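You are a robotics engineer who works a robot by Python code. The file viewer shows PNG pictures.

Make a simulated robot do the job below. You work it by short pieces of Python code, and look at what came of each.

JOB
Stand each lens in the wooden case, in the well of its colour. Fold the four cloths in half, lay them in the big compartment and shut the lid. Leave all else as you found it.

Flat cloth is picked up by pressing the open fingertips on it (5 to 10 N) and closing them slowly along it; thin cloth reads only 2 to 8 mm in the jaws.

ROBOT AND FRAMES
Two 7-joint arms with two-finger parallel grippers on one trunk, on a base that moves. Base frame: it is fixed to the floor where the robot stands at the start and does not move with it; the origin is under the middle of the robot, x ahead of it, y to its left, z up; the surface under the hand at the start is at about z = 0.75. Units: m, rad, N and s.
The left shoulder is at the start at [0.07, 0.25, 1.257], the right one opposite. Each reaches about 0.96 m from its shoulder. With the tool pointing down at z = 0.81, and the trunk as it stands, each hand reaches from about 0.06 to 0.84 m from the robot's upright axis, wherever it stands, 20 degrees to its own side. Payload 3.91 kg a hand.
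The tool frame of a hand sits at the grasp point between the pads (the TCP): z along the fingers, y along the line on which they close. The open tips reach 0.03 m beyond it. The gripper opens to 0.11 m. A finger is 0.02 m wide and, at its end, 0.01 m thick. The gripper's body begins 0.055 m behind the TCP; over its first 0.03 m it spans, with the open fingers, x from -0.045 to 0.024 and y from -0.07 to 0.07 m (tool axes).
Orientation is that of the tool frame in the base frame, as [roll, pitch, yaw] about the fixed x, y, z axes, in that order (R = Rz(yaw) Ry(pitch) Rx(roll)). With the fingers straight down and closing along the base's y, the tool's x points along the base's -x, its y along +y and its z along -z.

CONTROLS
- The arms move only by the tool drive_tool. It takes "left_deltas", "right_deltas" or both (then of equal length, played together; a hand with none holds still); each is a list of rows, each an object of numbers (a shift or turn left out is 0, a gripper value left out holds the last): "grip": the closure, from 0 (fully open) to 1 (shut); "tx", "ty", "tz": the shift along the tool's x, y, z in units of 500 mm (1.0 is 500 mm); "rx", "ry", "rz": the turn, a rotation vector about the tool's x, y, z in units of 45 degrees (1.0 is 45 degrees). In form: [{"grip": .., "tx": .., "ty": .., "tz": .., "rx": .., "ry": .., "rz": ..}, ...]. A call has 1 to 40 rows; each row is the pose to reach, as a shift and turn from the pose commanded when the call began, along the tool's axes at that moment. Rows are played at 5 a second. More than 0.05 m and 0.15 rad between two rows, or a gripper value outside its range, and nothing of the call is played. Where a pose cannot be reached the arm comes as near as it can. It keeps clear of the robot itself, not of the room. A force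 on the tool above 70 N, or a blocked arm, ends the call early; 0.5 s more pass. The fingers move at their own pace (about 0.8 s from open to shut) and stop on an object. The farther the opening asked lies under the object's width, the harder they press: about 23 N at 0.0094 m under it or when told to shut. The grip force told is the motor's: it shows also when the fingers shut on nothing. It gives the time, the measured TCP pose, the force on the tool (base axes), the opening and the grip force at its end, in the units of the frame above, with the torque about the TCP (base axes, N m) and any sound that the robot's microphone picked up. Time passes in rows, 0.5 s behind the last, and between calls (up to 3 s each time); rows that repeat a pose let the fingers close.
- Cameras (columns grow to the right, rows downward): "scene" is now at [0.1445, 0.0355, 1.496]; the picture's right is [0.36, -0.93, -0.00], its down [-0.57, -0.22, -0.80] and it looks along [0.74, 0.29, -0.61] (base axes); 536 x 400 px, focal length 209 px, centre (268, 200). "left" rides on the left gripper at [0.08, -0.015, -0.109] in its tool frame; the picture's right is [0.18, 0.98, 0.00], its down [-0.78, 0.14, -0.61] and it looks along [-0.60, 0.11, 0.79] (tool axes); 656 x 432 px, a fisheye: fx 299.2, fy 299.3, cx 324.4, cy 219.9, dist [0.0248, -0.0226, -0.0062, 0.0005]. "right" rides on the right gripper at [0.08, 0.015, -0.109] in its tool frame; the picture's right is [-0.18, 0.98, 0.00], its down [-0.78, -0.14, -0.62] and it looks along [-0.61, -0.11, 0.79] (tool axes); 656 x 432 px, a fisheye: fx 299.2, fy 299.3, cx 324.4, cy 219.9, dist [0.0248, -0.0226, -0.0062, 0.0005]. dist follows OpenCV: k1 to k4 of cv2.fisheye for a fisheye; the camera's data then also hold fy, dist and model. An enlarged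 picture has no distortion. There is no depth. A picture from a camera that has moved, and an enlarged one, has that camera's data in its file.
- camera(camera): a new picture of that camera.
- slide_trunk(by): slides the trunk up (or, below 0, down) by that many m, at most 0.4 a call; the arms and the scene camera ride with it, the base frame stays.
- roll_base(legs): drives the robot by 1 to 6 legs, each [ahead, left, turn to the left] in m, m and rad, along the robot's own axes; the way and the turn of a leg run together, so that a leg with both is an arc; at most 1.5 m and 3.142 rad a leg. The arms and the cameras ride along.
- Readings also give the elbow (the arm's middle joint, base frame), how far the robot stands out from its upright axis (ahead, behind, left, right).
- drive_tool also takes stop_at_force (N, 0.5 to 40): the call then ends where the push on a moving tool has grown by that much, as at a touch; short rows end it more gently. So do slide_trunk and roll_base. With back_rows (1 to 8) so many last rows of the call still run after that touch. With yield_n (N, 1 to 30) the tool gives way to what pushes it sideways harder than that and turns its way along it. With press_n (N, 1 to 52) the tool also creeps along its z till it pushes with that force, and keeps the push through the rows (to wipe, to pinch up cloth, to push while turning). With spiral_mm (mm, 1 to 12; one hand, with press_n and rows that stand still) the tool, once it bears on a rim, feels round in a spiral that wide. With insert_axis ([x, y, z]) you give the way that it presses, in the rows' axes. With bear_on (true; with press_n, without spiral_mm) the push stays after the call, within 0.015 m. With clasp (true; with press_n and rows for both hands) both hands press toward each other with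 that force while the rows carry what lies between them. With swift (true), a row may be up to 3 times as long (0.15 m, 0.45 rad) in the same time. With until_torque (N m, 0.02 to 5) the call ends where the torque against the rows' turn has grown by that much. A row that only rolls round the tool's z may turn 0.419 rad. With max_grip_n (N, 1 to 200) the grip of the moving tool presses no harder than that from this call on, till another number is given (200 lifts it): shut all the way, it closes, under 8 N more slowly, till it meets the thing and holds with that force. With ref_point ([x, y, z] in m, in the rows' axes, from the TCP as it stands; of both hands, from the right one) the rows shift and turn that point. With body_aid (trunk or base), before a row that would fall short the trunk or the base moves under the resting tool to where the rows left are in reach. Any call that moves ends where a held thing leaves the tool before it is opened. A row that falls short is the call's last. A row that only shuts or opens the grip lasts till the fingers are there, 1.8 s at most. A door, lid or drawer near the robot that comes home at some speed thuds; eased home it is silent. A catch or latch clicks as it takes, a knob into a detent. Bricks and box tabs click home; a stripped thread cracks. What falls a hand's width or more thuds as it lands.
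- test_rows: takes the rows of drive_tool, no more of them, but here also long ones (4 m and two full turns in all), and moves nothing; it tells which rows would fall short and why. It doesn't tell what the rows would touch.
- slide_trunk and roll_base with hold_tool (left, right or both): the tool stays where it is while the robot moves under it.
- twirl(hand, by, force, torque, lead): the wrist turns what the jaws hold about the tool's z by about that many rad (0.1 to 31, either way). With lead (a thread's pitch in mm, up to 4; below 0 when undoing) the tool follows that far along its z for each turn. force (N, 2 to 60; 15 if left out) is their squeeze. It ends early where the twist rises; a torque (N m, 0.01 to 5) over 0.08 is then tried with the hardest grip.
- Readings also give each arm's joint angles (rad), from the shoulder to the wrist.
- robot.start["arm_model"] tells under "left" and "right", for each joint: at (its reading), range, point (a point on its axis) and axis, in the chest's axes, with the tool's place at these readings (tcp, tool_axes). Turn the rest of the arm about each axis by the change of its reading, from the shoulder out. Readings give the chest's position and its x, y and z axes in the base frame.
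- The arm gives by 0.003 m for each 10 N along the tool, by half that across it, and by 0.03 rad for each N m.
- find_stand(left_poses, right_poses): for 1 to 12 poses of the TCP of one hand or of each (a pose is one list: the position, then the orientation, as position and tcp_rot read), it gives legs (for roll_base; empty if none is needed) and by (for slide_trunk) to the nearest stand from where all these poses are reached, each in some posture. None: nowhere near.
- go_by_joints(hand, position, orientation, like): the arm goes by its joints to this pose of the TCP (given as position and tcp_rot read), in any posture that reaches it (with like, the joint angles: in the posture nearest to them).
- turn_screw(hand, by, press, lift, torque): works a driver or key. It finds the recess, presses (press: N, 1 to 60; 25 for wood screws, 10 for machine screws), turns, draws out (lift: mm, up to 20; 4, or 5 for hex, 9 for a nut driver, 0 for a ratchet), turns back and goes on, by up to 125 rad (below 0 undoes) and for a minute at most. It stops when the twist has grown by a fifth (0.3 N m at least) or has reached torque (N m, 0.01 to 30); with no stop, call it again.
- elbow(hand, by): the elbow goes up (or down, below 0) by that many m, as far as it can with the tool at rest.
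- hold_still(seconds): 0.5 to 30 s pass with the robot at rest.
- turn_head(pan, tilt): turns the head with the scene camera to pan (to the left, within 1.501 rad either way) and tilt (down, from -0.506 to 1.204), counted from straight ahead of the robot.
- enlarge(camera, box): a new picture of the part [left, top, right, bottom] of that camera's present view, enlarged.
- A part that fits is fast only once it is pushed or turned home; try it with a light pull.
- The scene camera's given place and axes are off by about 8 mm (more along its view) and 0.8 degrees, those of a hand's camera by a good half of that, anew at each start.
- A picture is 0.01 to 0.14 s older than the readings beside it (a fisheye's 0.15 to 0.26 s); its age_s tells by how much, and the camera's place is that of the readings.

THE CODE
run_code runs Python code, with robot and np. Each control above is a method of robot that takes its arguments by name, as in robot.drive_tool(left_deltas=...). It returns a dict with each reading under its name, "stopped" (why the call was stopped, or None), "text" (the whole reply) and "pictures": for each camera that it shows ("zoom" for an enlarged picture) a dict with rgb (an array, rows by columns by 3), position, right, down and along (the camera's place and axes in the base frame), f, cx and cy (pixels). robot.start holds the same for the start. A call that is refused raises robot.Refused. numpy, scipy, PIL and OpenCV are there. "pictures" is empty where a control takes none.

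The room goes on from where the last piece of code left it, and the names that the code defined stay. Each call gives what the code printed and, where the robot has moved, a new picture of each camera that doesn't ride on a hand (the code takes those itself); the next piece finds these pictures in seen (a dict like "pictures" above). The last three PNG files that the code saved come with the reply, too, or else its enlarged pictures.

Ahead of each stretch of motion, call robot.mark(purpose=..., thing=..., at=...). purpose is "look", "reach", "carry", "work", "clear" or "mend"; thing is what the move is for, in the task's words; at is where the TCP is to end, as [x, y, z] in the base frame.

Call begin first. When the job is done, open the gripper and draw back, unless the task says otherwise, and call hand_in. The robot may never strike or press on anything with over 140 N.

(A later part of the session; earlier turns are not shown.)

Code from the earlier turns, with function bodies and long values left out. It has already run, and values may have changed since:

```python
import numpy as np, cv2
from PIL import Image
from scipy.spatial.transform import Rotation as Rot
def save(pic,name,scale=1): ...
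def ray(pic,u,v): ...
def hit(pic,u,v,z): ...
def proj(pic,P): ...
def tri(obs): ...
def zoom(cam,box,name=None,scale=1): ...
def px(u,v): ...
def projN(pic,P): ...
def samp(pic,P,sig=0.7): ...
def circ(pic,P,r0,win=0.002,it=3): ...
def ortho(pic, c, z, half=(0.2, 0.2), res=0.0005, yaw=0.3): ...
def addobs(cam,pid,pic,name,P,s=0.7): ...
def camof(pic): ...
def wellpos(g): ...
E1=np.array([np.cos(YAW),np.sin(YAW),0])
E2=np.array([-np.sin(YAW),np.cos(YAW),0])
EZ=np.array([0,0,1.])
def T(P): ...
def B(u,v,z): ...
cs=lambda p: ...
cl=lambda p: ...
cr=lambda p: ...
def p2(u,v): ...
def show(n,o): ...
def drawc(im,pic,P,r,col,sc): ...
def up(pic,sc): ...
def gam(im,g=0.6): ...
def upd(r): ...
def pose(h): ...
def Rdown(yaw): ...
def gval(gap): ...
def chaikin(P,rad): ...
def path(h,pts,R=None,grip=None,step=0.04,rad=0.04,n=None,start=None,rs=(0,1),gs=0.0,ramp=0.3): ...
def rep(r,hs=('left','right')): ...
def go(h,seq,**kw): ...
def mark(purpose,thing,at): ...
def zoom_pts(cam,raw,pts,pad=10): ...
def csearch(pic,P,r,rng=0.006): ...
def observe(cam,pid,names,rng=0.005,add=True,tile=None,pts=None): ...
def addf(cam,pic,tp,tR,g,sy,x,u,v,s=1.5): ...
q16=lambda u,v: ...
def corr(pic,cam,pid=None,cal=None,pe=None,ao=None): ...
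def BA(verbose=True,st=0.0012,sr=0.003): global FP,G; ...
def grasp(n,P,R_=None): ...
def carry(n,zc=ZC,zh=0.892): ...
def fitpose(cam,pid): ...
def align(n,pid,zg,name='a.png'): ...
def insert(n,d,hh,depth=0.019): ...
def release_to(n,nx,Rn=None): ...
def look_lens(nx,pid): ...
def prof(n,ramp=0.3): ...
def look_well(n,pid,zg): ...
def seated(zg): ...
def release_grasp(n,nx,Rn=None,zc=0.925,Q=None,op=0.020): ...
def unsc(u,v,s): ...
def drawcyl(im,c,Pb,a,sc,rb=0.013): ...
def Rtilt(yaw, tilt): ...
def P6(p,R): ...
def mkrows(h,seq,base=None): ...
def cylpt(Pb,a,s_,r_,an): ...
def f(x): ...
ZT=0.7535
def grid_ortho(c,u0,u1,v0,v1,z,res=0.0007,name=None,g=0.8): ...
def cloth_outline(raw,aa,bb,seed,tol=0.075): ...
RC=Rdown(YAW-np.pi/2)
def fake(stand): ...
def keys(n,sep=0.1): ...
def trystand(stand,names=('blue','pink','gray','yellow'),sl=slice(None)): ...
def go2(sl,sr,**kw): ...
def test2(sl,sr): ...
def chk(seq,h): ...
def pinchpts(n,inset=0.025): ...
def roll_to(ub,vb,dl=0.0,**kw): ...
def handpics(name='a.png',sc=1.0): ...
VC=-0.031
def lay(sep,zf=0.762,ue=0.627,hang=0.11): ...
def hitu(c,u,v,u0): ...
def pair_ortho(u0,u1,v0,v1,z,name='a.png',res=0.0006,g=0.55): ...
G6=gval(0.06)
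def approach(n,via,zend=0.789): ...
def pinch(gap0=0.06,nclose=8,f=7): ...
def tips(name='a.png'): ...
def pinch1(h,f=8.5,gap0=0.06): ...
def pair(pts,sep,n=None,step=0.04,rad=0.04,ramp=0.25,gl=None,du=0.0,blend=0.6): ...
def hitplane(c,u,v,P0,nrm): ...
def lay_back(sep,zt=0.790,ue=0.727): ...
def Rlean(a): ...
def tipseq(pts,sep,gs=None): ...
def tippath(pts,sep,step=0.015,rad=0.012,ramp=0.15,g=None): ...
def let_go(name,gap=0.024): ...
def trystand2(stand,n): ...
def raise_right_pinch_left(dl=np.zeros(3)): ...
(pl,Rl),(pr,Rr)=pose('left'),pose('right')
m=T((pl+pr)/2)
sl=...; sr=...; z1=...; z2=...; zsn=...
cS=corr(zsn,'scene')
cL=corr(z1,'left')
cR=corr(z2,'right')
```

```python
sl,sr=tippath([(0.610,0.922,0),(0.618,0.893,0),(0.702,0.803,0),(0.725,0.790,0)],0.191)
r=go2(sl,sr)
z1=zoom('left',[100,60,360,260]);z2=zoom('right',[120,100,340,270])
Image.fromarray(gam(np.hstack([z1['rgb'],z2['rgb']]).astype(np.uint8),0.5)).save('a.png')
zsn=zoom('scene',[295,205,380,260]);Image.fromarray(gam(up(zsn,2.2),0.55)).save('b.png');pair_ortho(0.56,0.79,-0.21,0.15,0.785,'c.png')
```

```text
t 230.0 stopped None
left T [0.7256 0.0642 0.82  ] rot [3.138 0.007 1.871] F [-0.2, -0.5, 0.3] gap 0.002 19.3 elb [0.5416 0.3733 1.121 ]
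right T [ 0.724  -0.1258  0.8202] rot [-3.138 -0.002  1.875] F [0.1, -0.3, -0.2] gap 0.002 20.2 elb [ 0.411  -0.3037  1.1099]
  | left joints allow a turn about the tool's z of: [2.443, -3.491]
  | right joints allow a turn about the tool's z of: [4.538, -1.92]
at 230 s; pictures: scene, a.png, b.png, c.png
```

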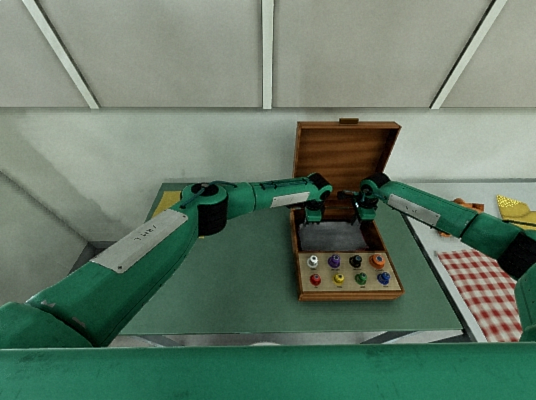

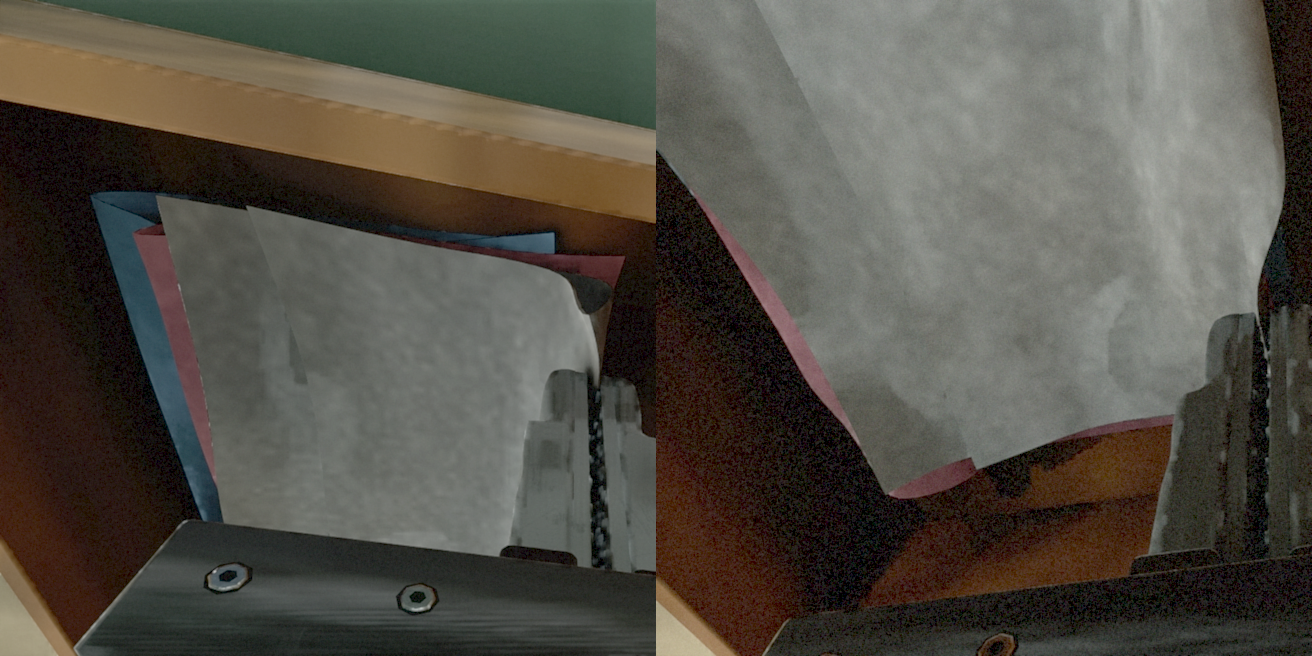

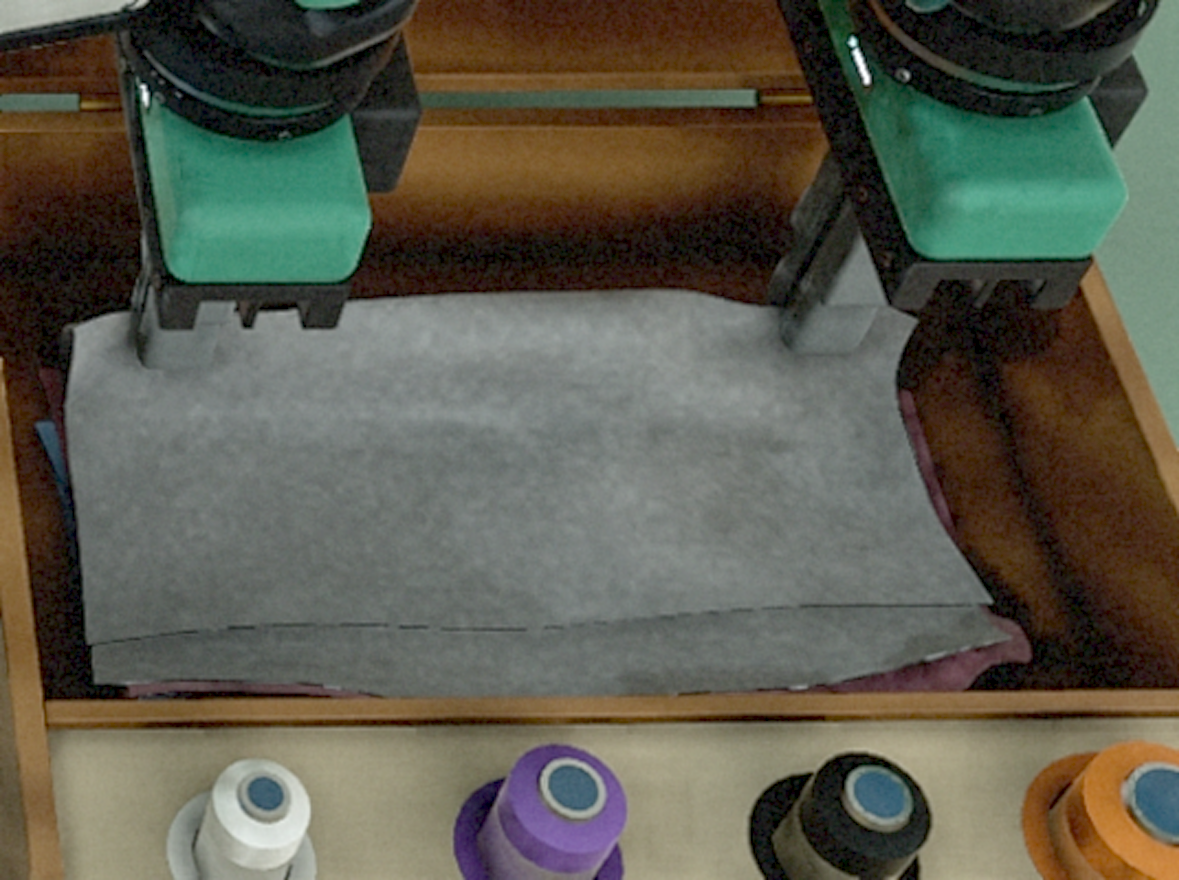

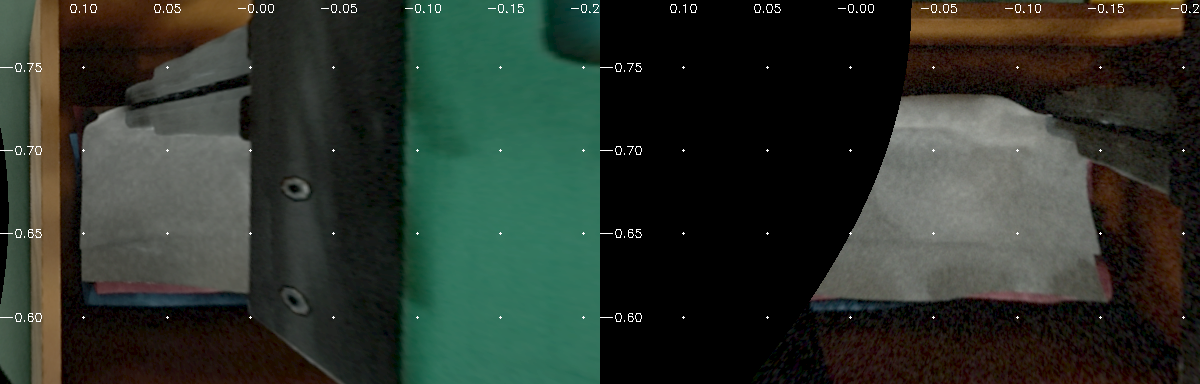

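```python
mark('mend','grey cloth',B(0.702,VC-0.0955,0.823))
sl,sr=tippath([(0.70,0.815,0),(0.635,0.895,0),(0.610,0.906,0),(0.612,0.888,0),(0.683,0.818,0),(0.702,0.793,0)],0.191,step=0.017,rad=0.008,ramp=0.1);print(len(sl))
r=go2(sl,sr)
z1=zoom('left',[100,60,400,260]);z2=zoom('right',[140,60,400,270])
Image.fromarray(gam(np.hstack([z1['rgb'],z2['rgb']]).astype(np.uint8),0.5)).save('a.png')
zsn=zoom('scene',[295,205,380,260]);Image.fromarray(gam(up(zsn,2.2),0.55)).save('b.png');pair_ortho(0.56,0.79,-0.21,0.15,0.788,'c.png')
```

```text
20
t 234.3 stopped None
left T [0.7019 0.0639 0.8228] rot [-3.138 -0.005  1.874] F [-0.3, -0.1, 0.6] gap 0.002 19.1 elb [0.545  0.3849 1.1228]
right T [ 0.7024 -0.1266  0.8231] rot [ 3.142 -0.002  1.875] F [0.0, -0.1, -0.3] gap 0.002 20.8 elb [ 0.3964 -0.317   1.1149]
  | left joints allow a turn about the tool's z of: [2.618, -3.491]
  | right joints allow a turn about the tool's z of: [4.538, -2.094]
at 234 s; pictures: scene, a.png, b.png, c.png
```

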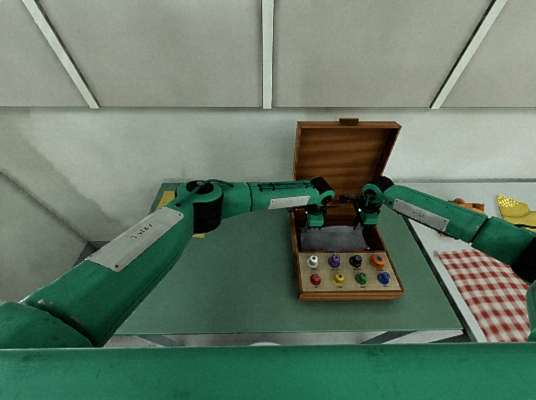

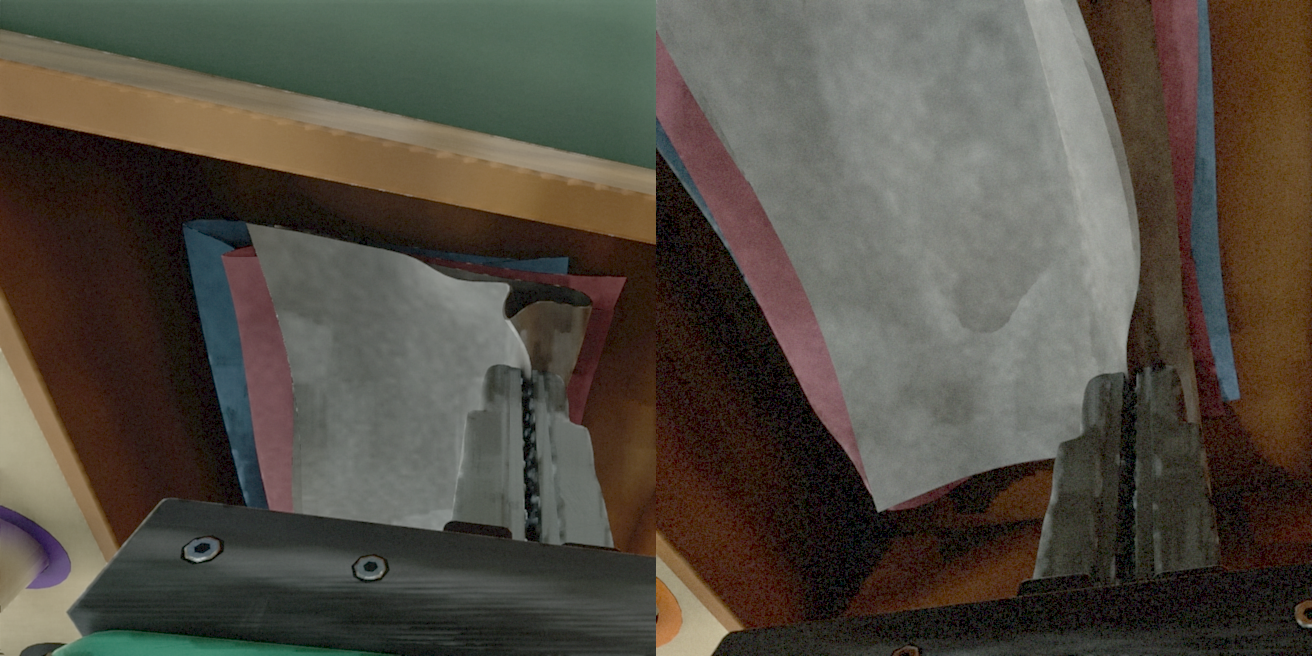

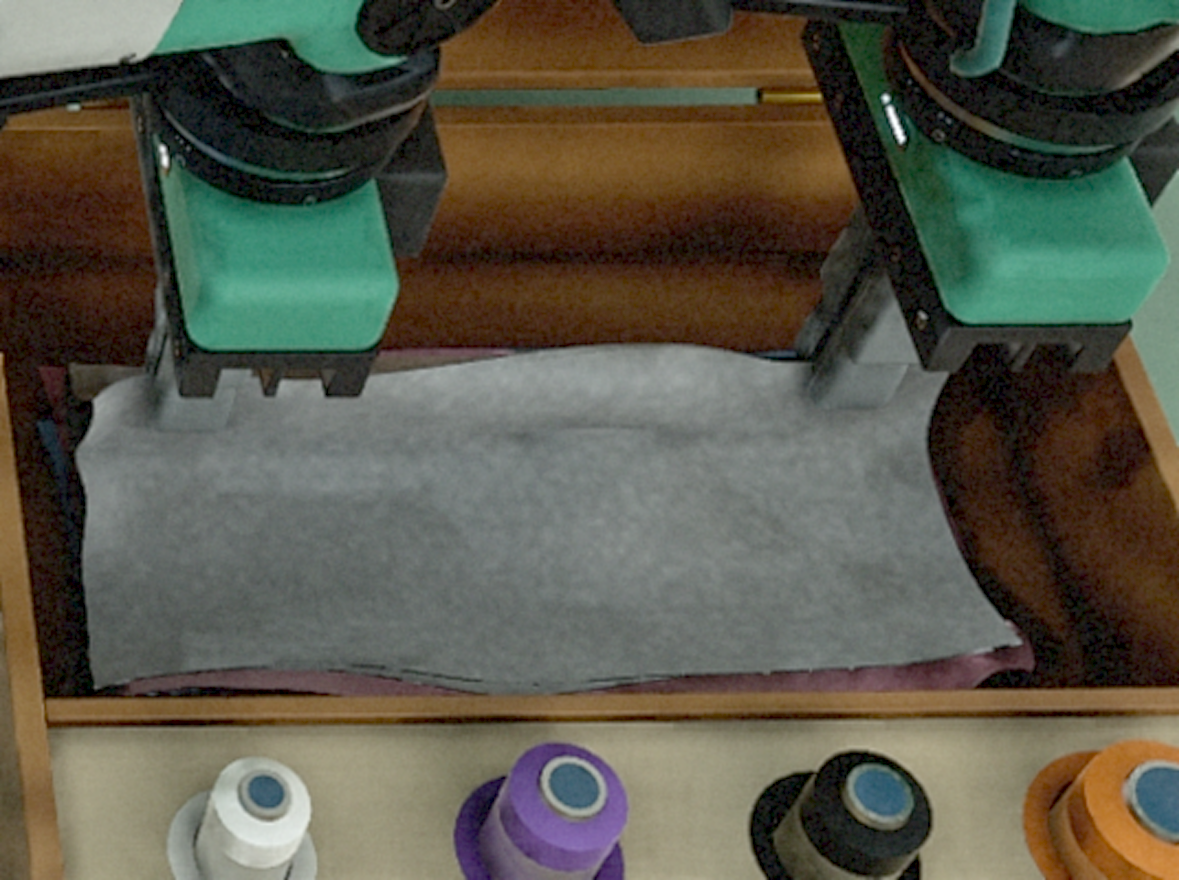

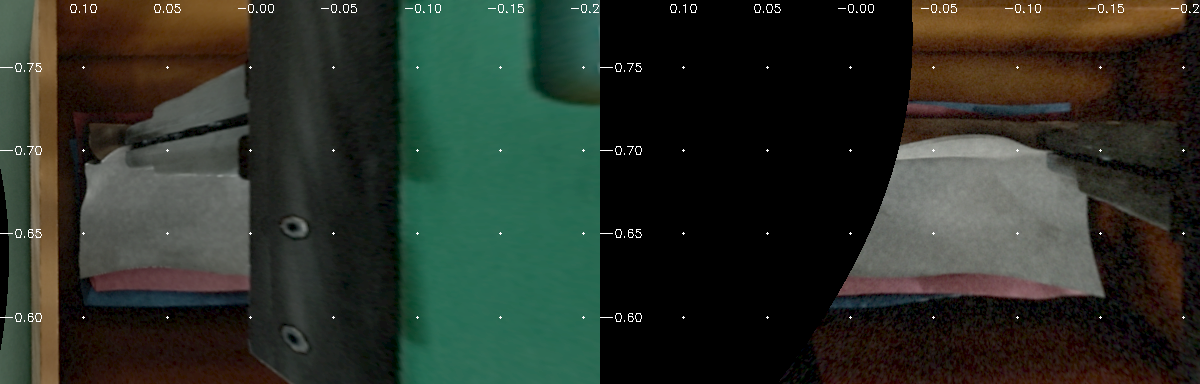

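```python
let_go('grey cloth',0.028);pair_ortho(0.56,0.79,-0.21,0.15,0.788,'c.png')
```

```text
t 236.7 stopped None
left T [0.7017 0.0662 0.9356] rot [3.138 0.002 1.872] F [-0.5, -0.5, 0.4] gap 0.0279 0.1 elb [0.5682 0.412  1.1811]
right T [ 0.7018 -0.1283  0.9347] rot [-3.141 -0.003  1.873] F [0.4, 0.0, -0.3] gap 0.0279 0.1 elb [ 0.3923 -0.3359  1.1558]
  | left joints allow a turn about the tool's z of: [2.618, -3.316]
  | right joints allow a turn about the tool's z of: [4.014, -2.094]
at 237 s; pictures: scene, a.png, b.png, c.png
```

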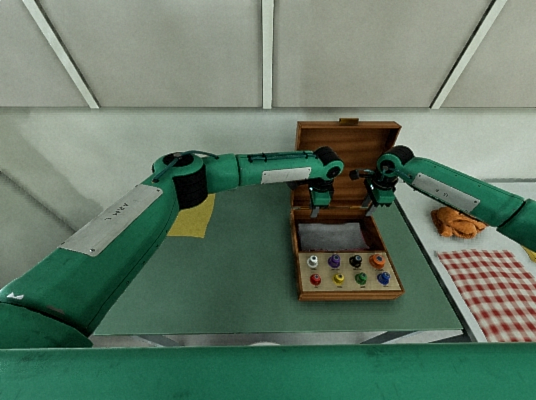

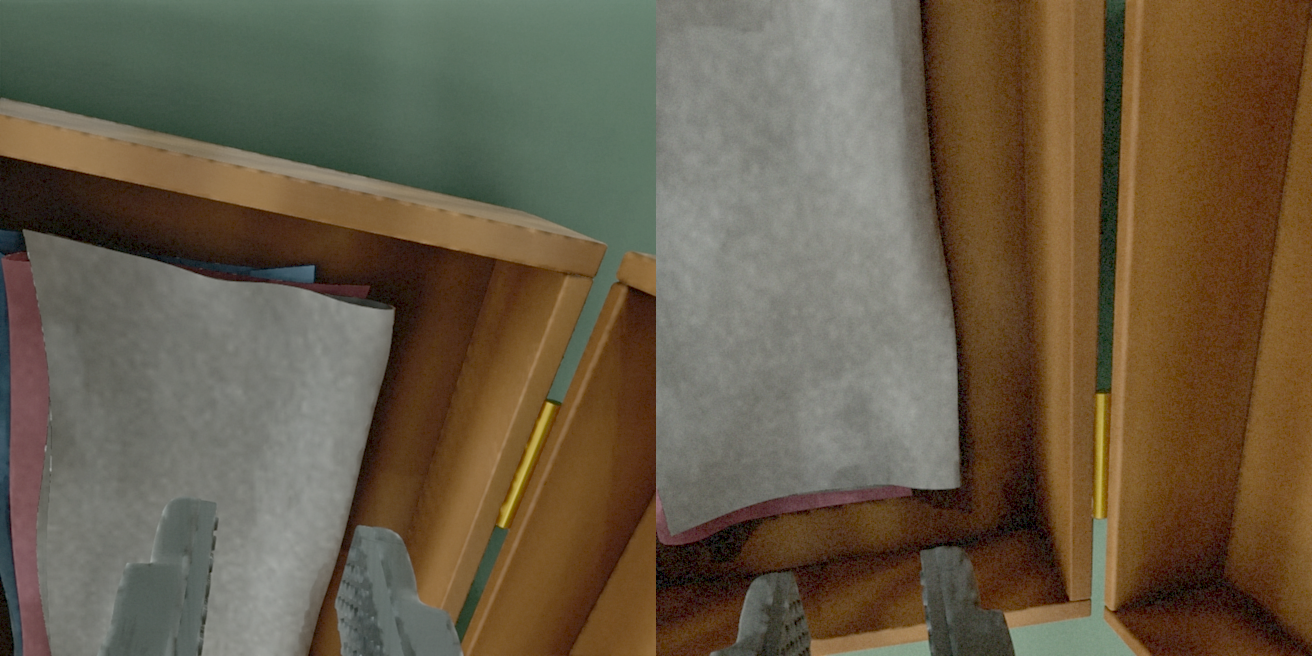

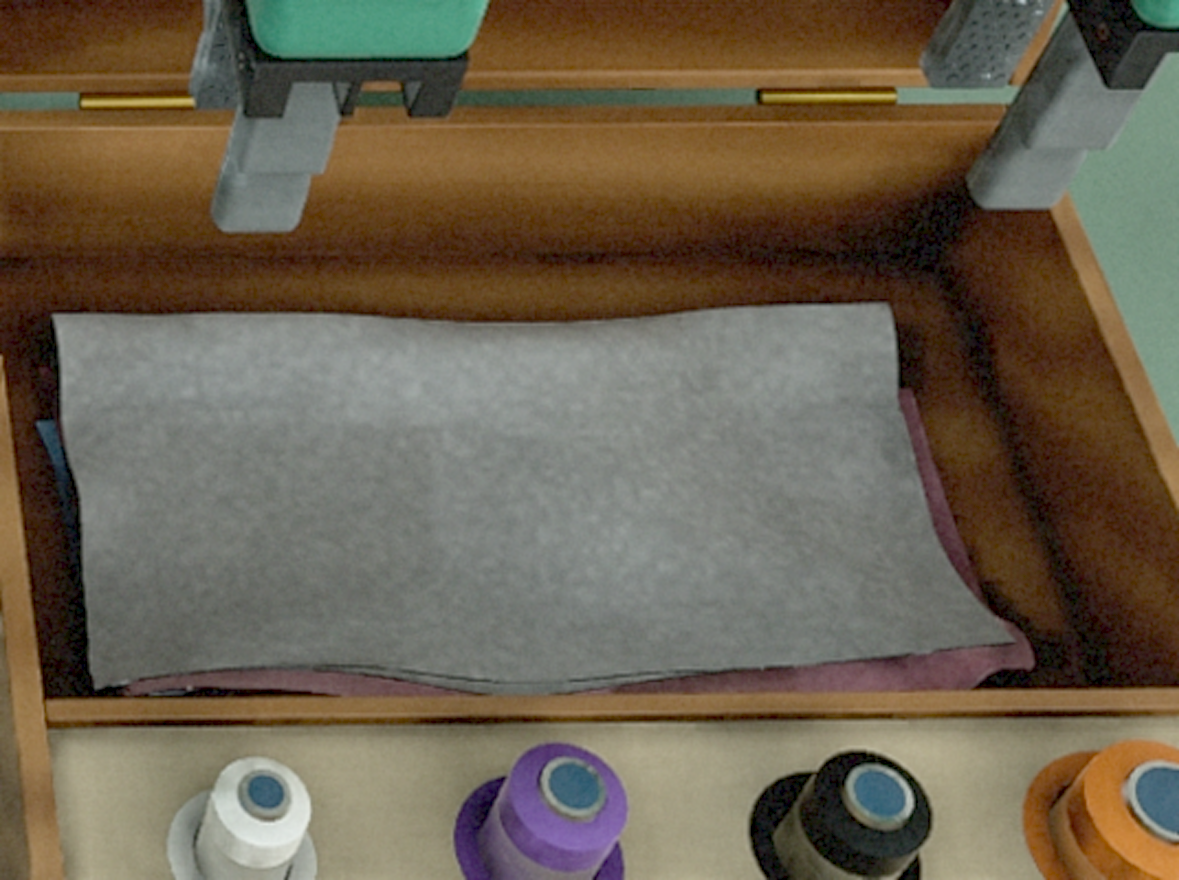

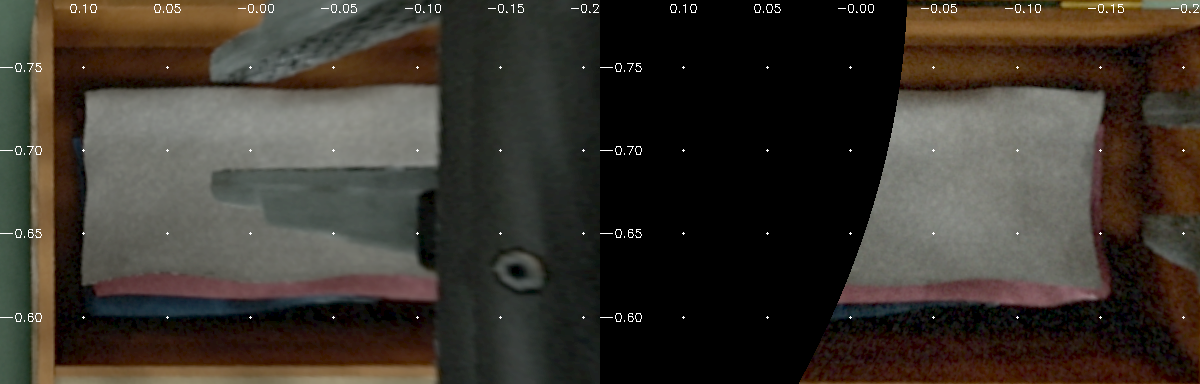

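```python
PL,PR=pinchpts('yellow',0.03);print(T(PL),T(PR))
mark('reach','yellow cloth',PR+0.788*EZ)
sl,sr=pair([B(0.66,0.1,0.935),B(0.69,0.37,0.92)],0.195,step=0.045,rad=0.08,gl=G6)
if test2(sl,sr):
    r=go2(sl,sr)
    r=roll_to(0.12,0.38,0.13)
    tl=PL+0.002*E1+0.002*E2+0.80*EZ;tr=PR+0.002*E1+0.792*EZ
    sl=path('left',[tl+0.06*EZ,tl],RC,G6,n=10,rad=0.05);sr=path('right',[tr+0.06*EZ,tr],RC,G6,n=10,rad=0.05)
    if test2(sl,sr):
        r=go2(sl,sr);pair_ortho(0.66,0.98,0.43,0.77,ZT+0.001,'a.png',g=0.8)
```

```text
[0.8237 0.6881 0.    ] [0.8164 0.4981 0.    ]
every row is in reach
t 240.3 stopped None
left T [0.6882 0.4673 0.9194] rot [-3.14   0.001  1.881] F [-0.4, -0.3, 0.6] gap 0.0601 0.2 elb [0.4733 0.7581 1.203 ]
right T [0.6898 0.2719 0.9186] rot [3.142 0.007 1.873] F [0.0, -0.2, -0.3] gap 0.0598 0.0 elb [ 0.544  -0.0698  1.0992]
  | left joints allow a turn about the tool's z of: [2.443, -3.665]
  | right joints allow a turn about the tool's z of: [3.665, -2.618]
t 242.1 stopped None
left T [0.6634 0.6867 0.9194] rot [-3.14   0.003  2.02 ] F [-0.4, -0.2, 0.7] gap 0.0601 0.1 elb [0.411  0.9443 1.203 ]
right T [0.6915 0.4935 0.9182] rot [3.142 0.009 2.011] F [-0.1, 0.3, -0.4] gap 0.0598 0.1 elb [0.5933 0.1336 1.099 ]
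base [0.1259 0.384  0.    ] 0.13438263235079673
every row is in reach
t 245.0 stopped None
left T [0.8255 0.6899 0.8006] rot [-3.138  0.     1.873] F [-0.3, -0.3, 0.7] gap 0.0601 0.1 elb [0.4995 0.8087 1.1332]
right T [0.8187 0.4974 0.7926] rot [-3.14   0.002  1.876] F [0.0, -0.3, -0.2] gap 0.0598 0.0 elb [0.5748 0.2296 1.0821]
  | left joints allow a turn about the tool's z of: [1.745, -4.189]
  | right joints allow a turn about the tool's z of: [3.84, -2.269]
at 245 s; pictures: scene, a.png
```

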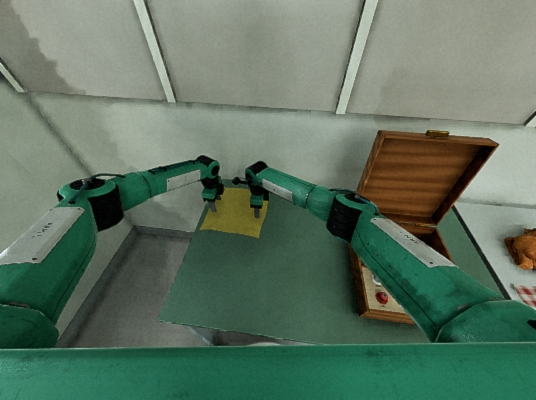

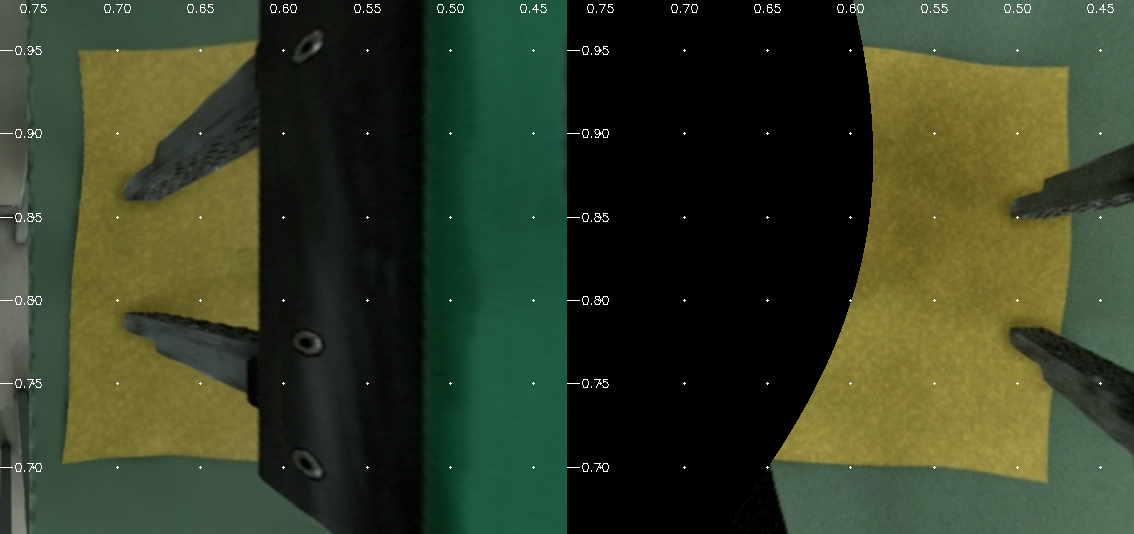

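```python
mark('work','yellow cloth',pose('right')[0]-0.01*EZ)
p,R_=pose('right');q=p-0.005*EZ-0.001*E1+0.002*E2
gs=[G6]*4+[gval(x) for x in np.linspace(0.06,0.015,7)[1:]]+[1.0]
r=go('right',[(q,RC,float(g)) for g in gs],press_n=7)
tips();pair_ortho(0.66,0.98,0.43,0.77,ZT+0.001,'b.png',g=0.8)
```

```text
t 249.0 stopped None
right T [0.8172 0.5004 0.7817] rot [ 3.141 -0.005  1.868] F [-1.7, -0.2, 6.8] gap 0.002 20.4 elb [0.571  0.237  1.0781]
  | right joints allow a turn about the tool's z of: [3.84, -2.269]
at 249 s; pictures: scene, a.png, b.png
```

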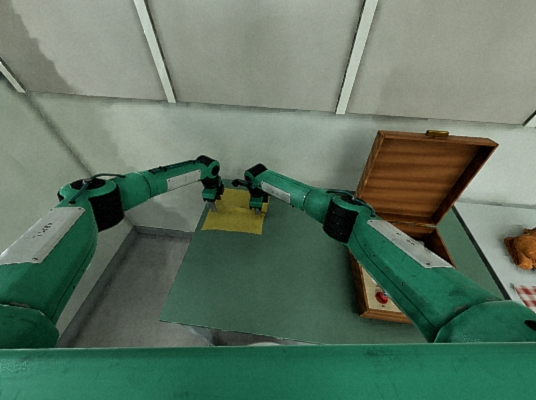

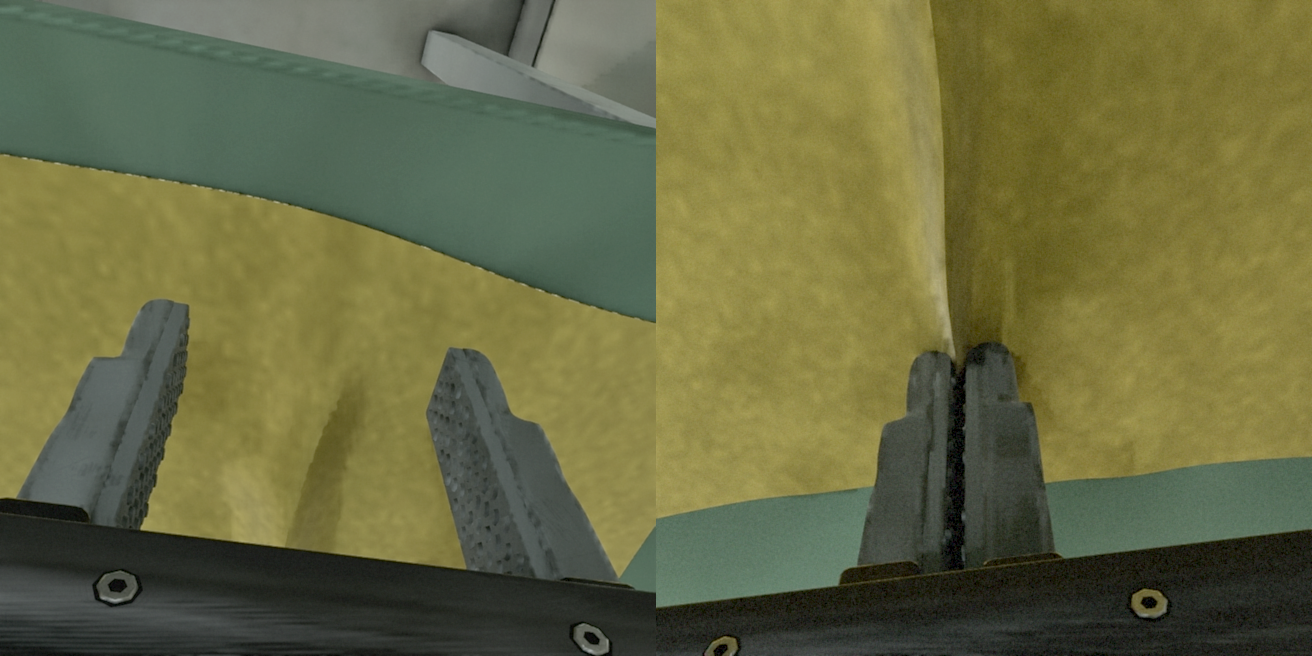

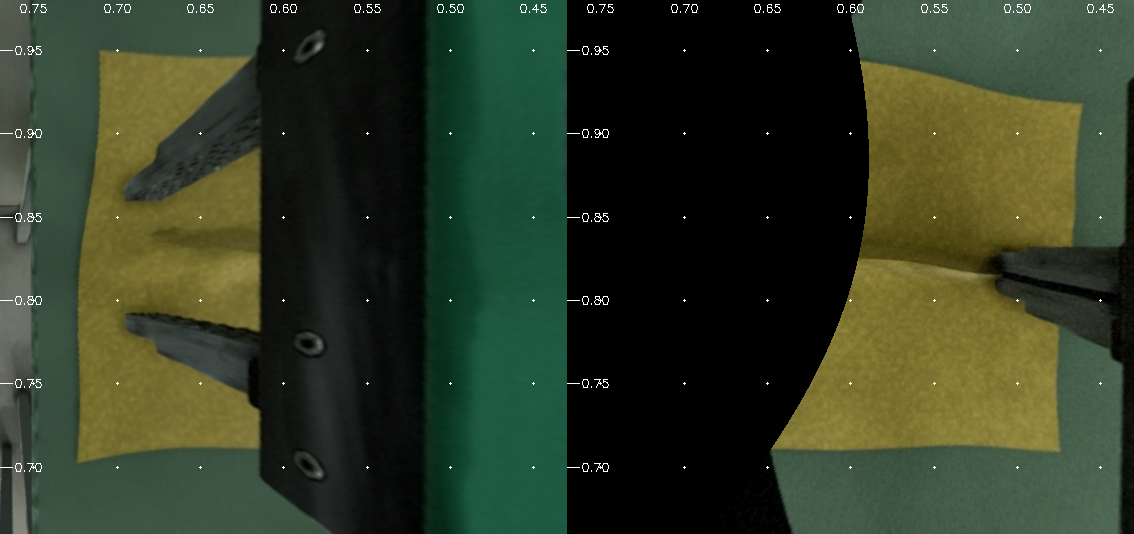

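```python
(pl,Rl),(pr,Rr)=pose('left'),pose('right');tl=pl-0.001*E2;tl[2]=0.79
r=go2([(pl+(tl-pl)*a,RC,G6) for a in(0.2,0.5,0.85,1)],[(pr+z*EZ,RC,1.0) for z in(0.003,0.013,0.023,0.027)])
if r['right_finger_gap']>0.0012: r=pinch1('left')
tips();pair_ortho(0.66,0.98,0.43,0.77,ZT+0.001,'b.png',g=0.8)
```

```text
t 250.1 stopped None
left T [0.8258 0.6892 0.7897] rot [3.138 0.    1.873] F [-0.1, -0.7, 0.8] gap 0.0601 0.1 elb [0.4994 0.8046 1.127 ]
right T [0.8174 0.4999 0.8059] rot [3.14  0.003 1.877] F [0.2, -0.1, -0.3] gap 0.002 20.2 elb [0.5788 0.2255 1.0871]
  | left joints allow a turn about the tool's z of: [1.745, -4.189]
  | right joints allow a turn about the tool's z of: [3.84, -2.269]
t 254.7 stopped None
left T [0.8257 0.6887 0.7865] rot [3.136 0.004 1.871] F [-0.2, -1.0, 7.7] gap 0.002 22.2 elb [0.4987 0.8026 1.1229]
  | left joints allow a turn about the tool's z of: [1.745, -4.189]
at 255 s; pictures: scene, a.png, b.png
```

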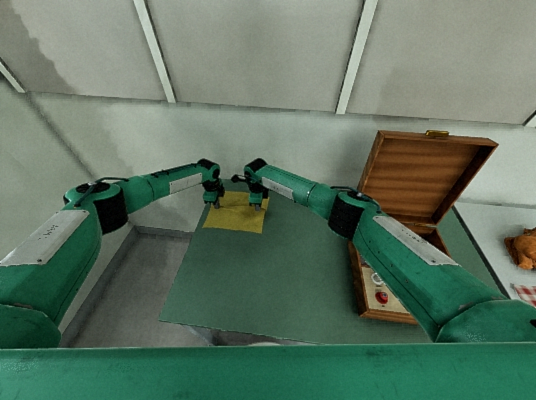

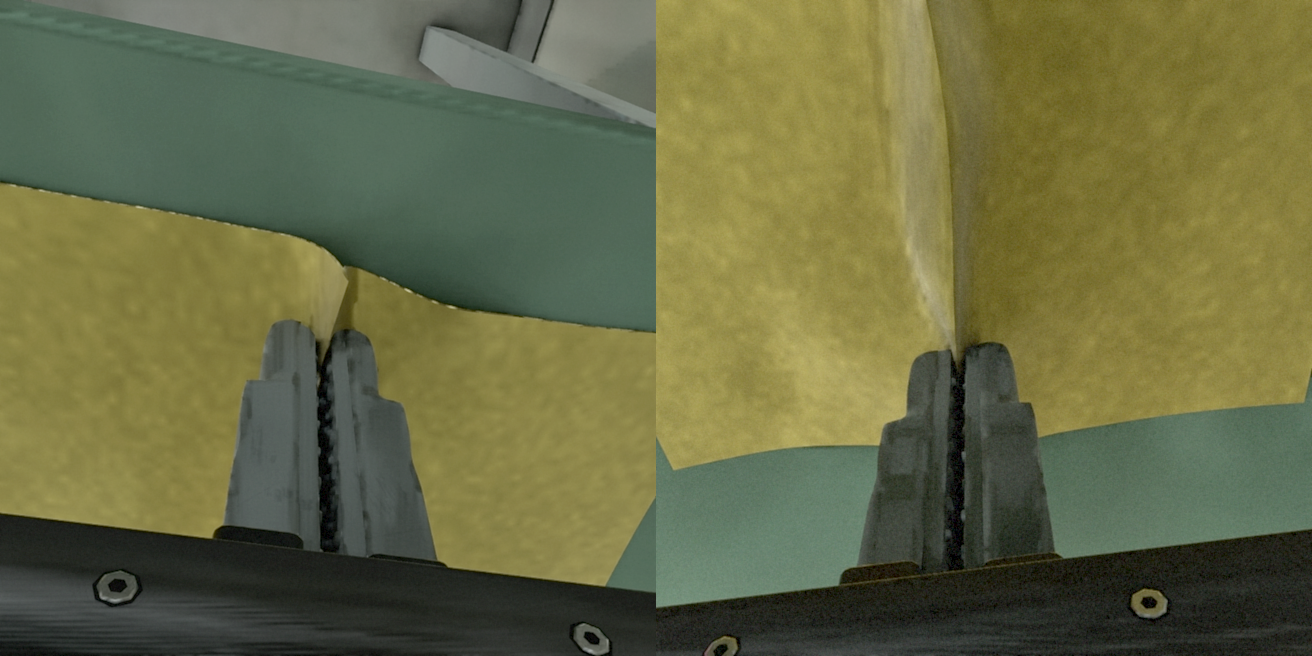

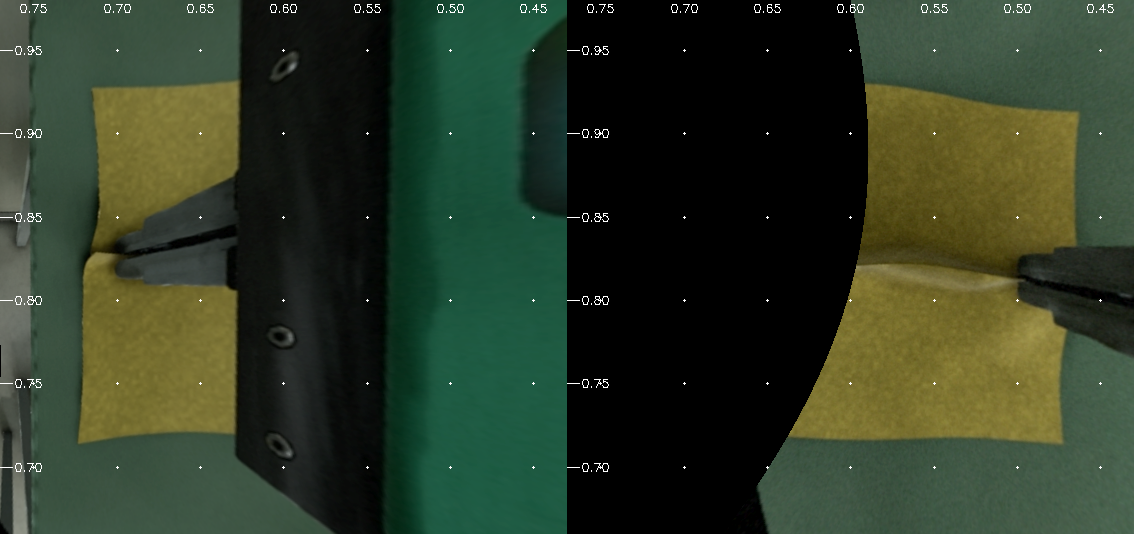

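```python
def pair(pts,sep,n=None,step=0.04,rad=0.04,ramp=0.25,gl=None,du=0.0,blend=0.6):
    (pl,Rl),(pr,Rr)=pose('left'),pose('right');m=(pl+pr)/2;d0=(pl-pr)/2;d1=E2*sep/2+E1*du/2
    sq=path('right',pts,RC,None,n=n,step=step,rad=rad,start=(m,RC),ramp=ramp);N=len(sq)
    sl=[];sr=[];wl=(Rl*RC.inv()).as_rotvec();wr=(Rr*RC.inv()).as_rotvec()
    for i,(q,R_,_) in enumerate(sq):
        a=min(1,(i+1)/(N*blend));d=d0*(1-a)+d1*a
        sl.append((q+d,Rot.from_rotvec(wl*(1-a))*RC,gl));sr.append((q-d,Rot.from_rotvec(wr*(1-a))*RC,gl))
    return sl,sr
(pl,Rl),(pr,Rr)=pose('left'),pose('right');m=T((pl+pr)/2)
sl,sr=pair([B(m[0]-0.005,m[1],0.92),B(0.665,0.5,1.012)],0.190,step=0.036,rad=0.06,gl=1.0,blend=0.25)
if test2(sl,sr):
    mark('work','yellow cloth',sr[-1][0]);r=go2(sl,sr)
    if r['stopped'] is None:
        mark('carry','yellow cloth',B(0.64,VC-0.095,0.84))
        r=roll_to(0.11,0.24)
        sl,sr=pair([B(0.685,VC+0.02,1.012),B(0.728,VC,0.972)],0.190,step=0.036,rad=0.06,gl=1.0,blend=0.4)
        if test2(sl,sr): r=go2(sl,sr)
        z1=zoom('left',[240,40,420,200]);z2=zoom('right',[230,0,420,200])
        Image.fromarray(gam(np.hstack([z1['rgb'],z2['rgb']]).astype(np.uint8),0.5)).save('a.png')
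        zsn=zoom('scene',[290,180,400,260]);Image.fromarray(gam(up(zsn,2.2),0.6)).save('b.png')
```

```text
every row is in reach
t 258.3 stopped None
left T [0.6652 0.5926 1.0072] rot [-3.138 -0.003  1.874] F [-0.2, 0.0, 0.2] gap 0.002 22.2 elb [0.4604 0.9004 1.234 ]
right T [0.6652 0.4043 1.0111] rot [-3.14  -0.003  1.878] F [0.2, 0.1, -0.4] gap 0.002 19.8 elb [0.5944 0.0444 1.1362]
  | left joints allow a turn about the tool's z of: [2.443, -3.491]
  | right joints allow a turn about the tool's z of: [3.142, -2.793]
t 260.2 stopped None
left T [0.6729 0.3712 1.0074] rot [-3.138 -0.003  1.742] F [-0.2, -0.4, 0.4] gap 0.002 21.9 elb [0.5096 0.7038 1.234 ]
right T [0.6477 0.1844 1.0116] rot [-3.14  -0.004  1.746] F [0.2, -0.3, -0.3] gap 0.002 19.7 elb [ 0.5299 -0.1619  1.1359]
base [0.1052 0.23   0.    ] -0.000617367649203282
every row is in reach
t 263.5 stopped None
left T [0.7286 0.0637 0.972 ] rot [-3.138  0.     1.874] F [-0.5, -0.6, 0.5] gap 0.002 22.6 elb [0.5649 0.3983 1.2039]
right T [ 0.7281 -0.1261  0.9716] rot [-3.14   0.     1.873] F [0.2, -0.2, -0.1] gap 0.002 19.8 elb [ 0.4133 -0.3266  1.1631]
  | left joints allow a turn about the tool's z of: [2.443, -3.316]
  | right joints allow a turn about the tool's z of: [4.014, -1.92]
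at 264 s; pictures: scene, a.png, b.png
```

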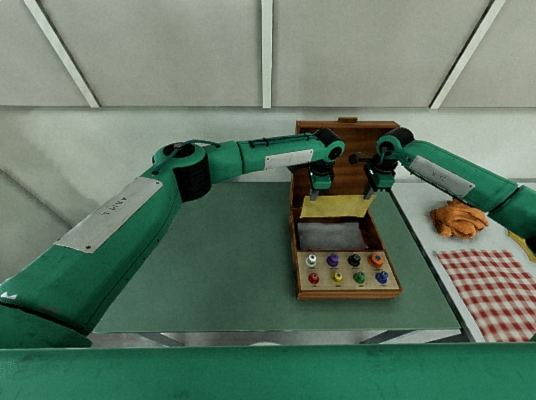

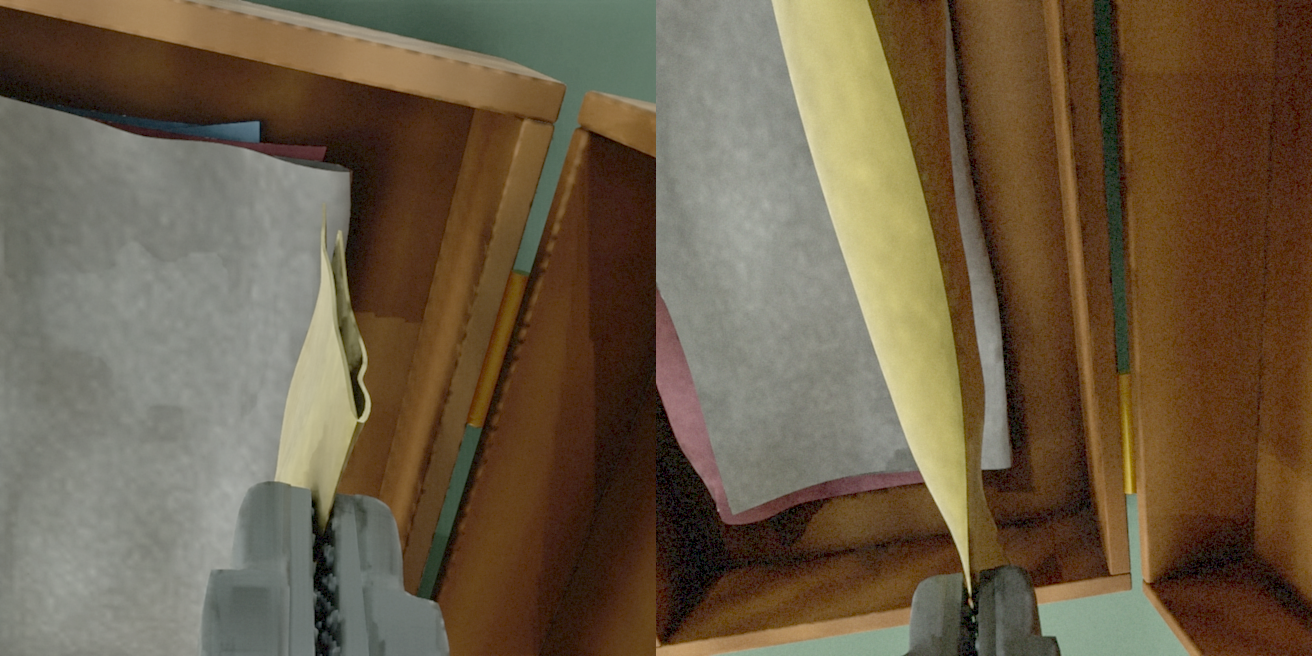

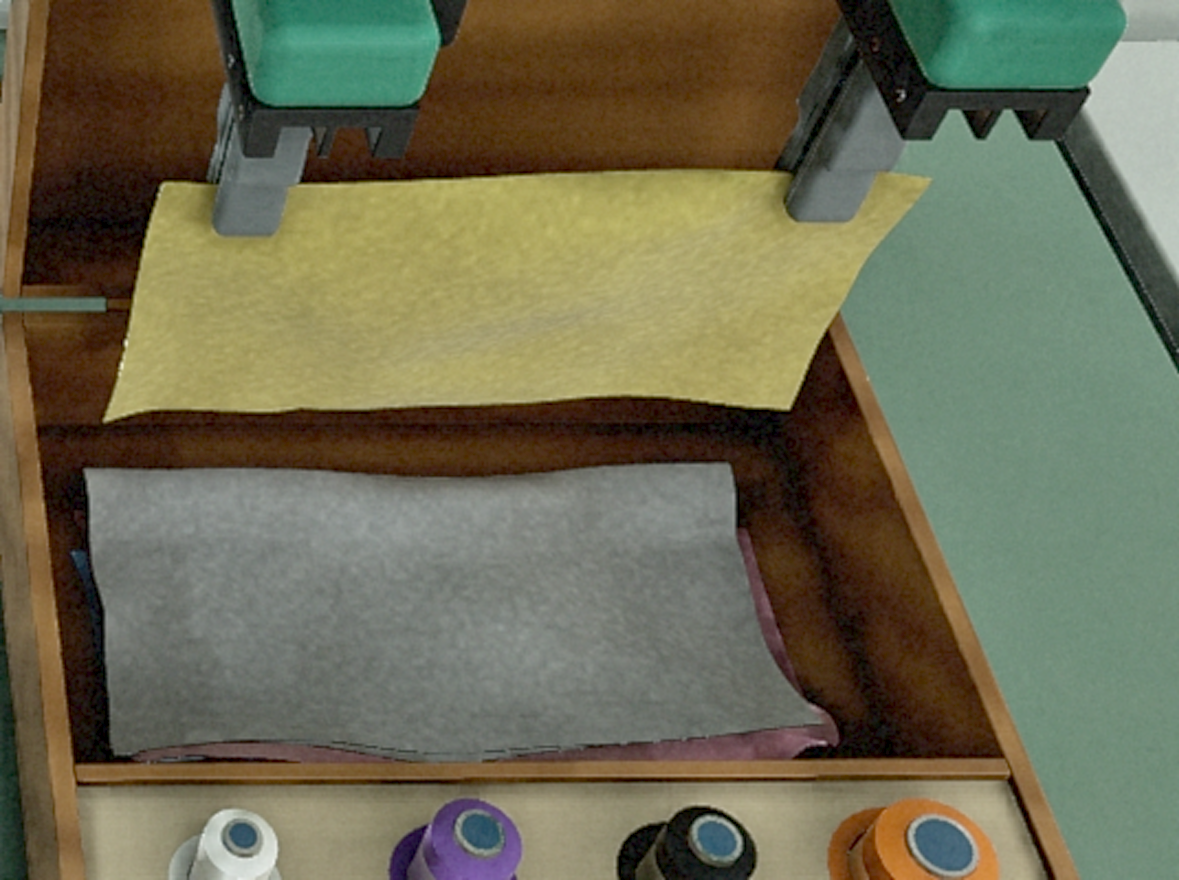

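```python
cS=corr(zsn,'scene');cL=corr(z1,'left');cR=corr(z2,'right')
for nm,o in dict(grayloopL=[(cS,*unsc(85,468,2.2)),(cL,351,172)],grayloopR=[(cS,*unsc(729,463,2.2)),(cR,1010-656,468)],grayhemR=[(cS,*unsc(827,722,2.2)),(cR,732-656,514)],nearL=[(cS,*unsc(103,423,2.2)),(cL,325,207)]).items(): show(nm,o)
for q in[(790,410),(450,408),(930,180),(160,183)]: print(q,T(hitu(cS,*unsc(*q,2.2),0.728)))
```

```text
grayloopL [0.7366 0.0955 0.7778] [array([-1.2,  0. ]), array([-0.9,  3.8])]
grayloopR [ 0.7346 -0.1536  0.7816] [array([ 1.1, -0. ]), array([ 0.1, -2.2])]
grayhemR [ 0.6191 -0.1496  0.7903] [array([ 0., -0.]), array([-0., -0.])]
nearL [0.7286 0.0935 0.8179] [array([-0.1,  0. ]), array([-0.1,  0.5])]
(790, 410) [ 0.728  -0.1589  0.8245]
(450, 408) [ 0.728  -0.0328  0.8268]
(930, 180) [ 0.728  -0.1602  0.9499]
(160, 183) [0.728  0.0911 0.9499]
at 264 s; pictures: none, as the robot has not moved
```

```python
VC=-0.029
sl,sr=tippath([(0.729,0.905,0),(0.724,0.885,0),(0.655,0.822,0),(0.635,0.804,0)],0.190)
r=go2(sl,sr)
z1=zoom('left',[280,60,540,260]);z2=zoom('right',[290,60,540,260])
Image.fromarray(gam(np.hstack([z1['rgb'],z2['rgb']]).astype(np.uint8),0.5)).save('a.png')
zsn=zoom('scene',[295,205,380,260]);Image.fromarray(gam(up(zsn,2.2),0.55)).save('b.png');pair_ortho(0.56,0.79,-0.21,0.15,0.785,'c.png')
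```

```text
t 266.9 stopped None
left T [0.6345 0.0671 0.8335] rot [ 3.135 -0.005  1.878] F [-0.3, -0.6, 0.5] gap 0.002 22.3 elb [0.5504 0.4155 1.1299]
right T [ 0.6354 -0.1243  0.8335] rot [-3.14   0.     1.873] F [0.2, 0.1, -0.1] gap 0.002 20.3 elb [ 0.3558 -0.3494  1.1231]
  | left joints allow a turn about the tool's z of: [2.793, -3.491]
  | right joints allow a turn about the tool's z of: [4.538, -2.094]
at 267 s; pictures: scene, a.png, b.png, c.png
```

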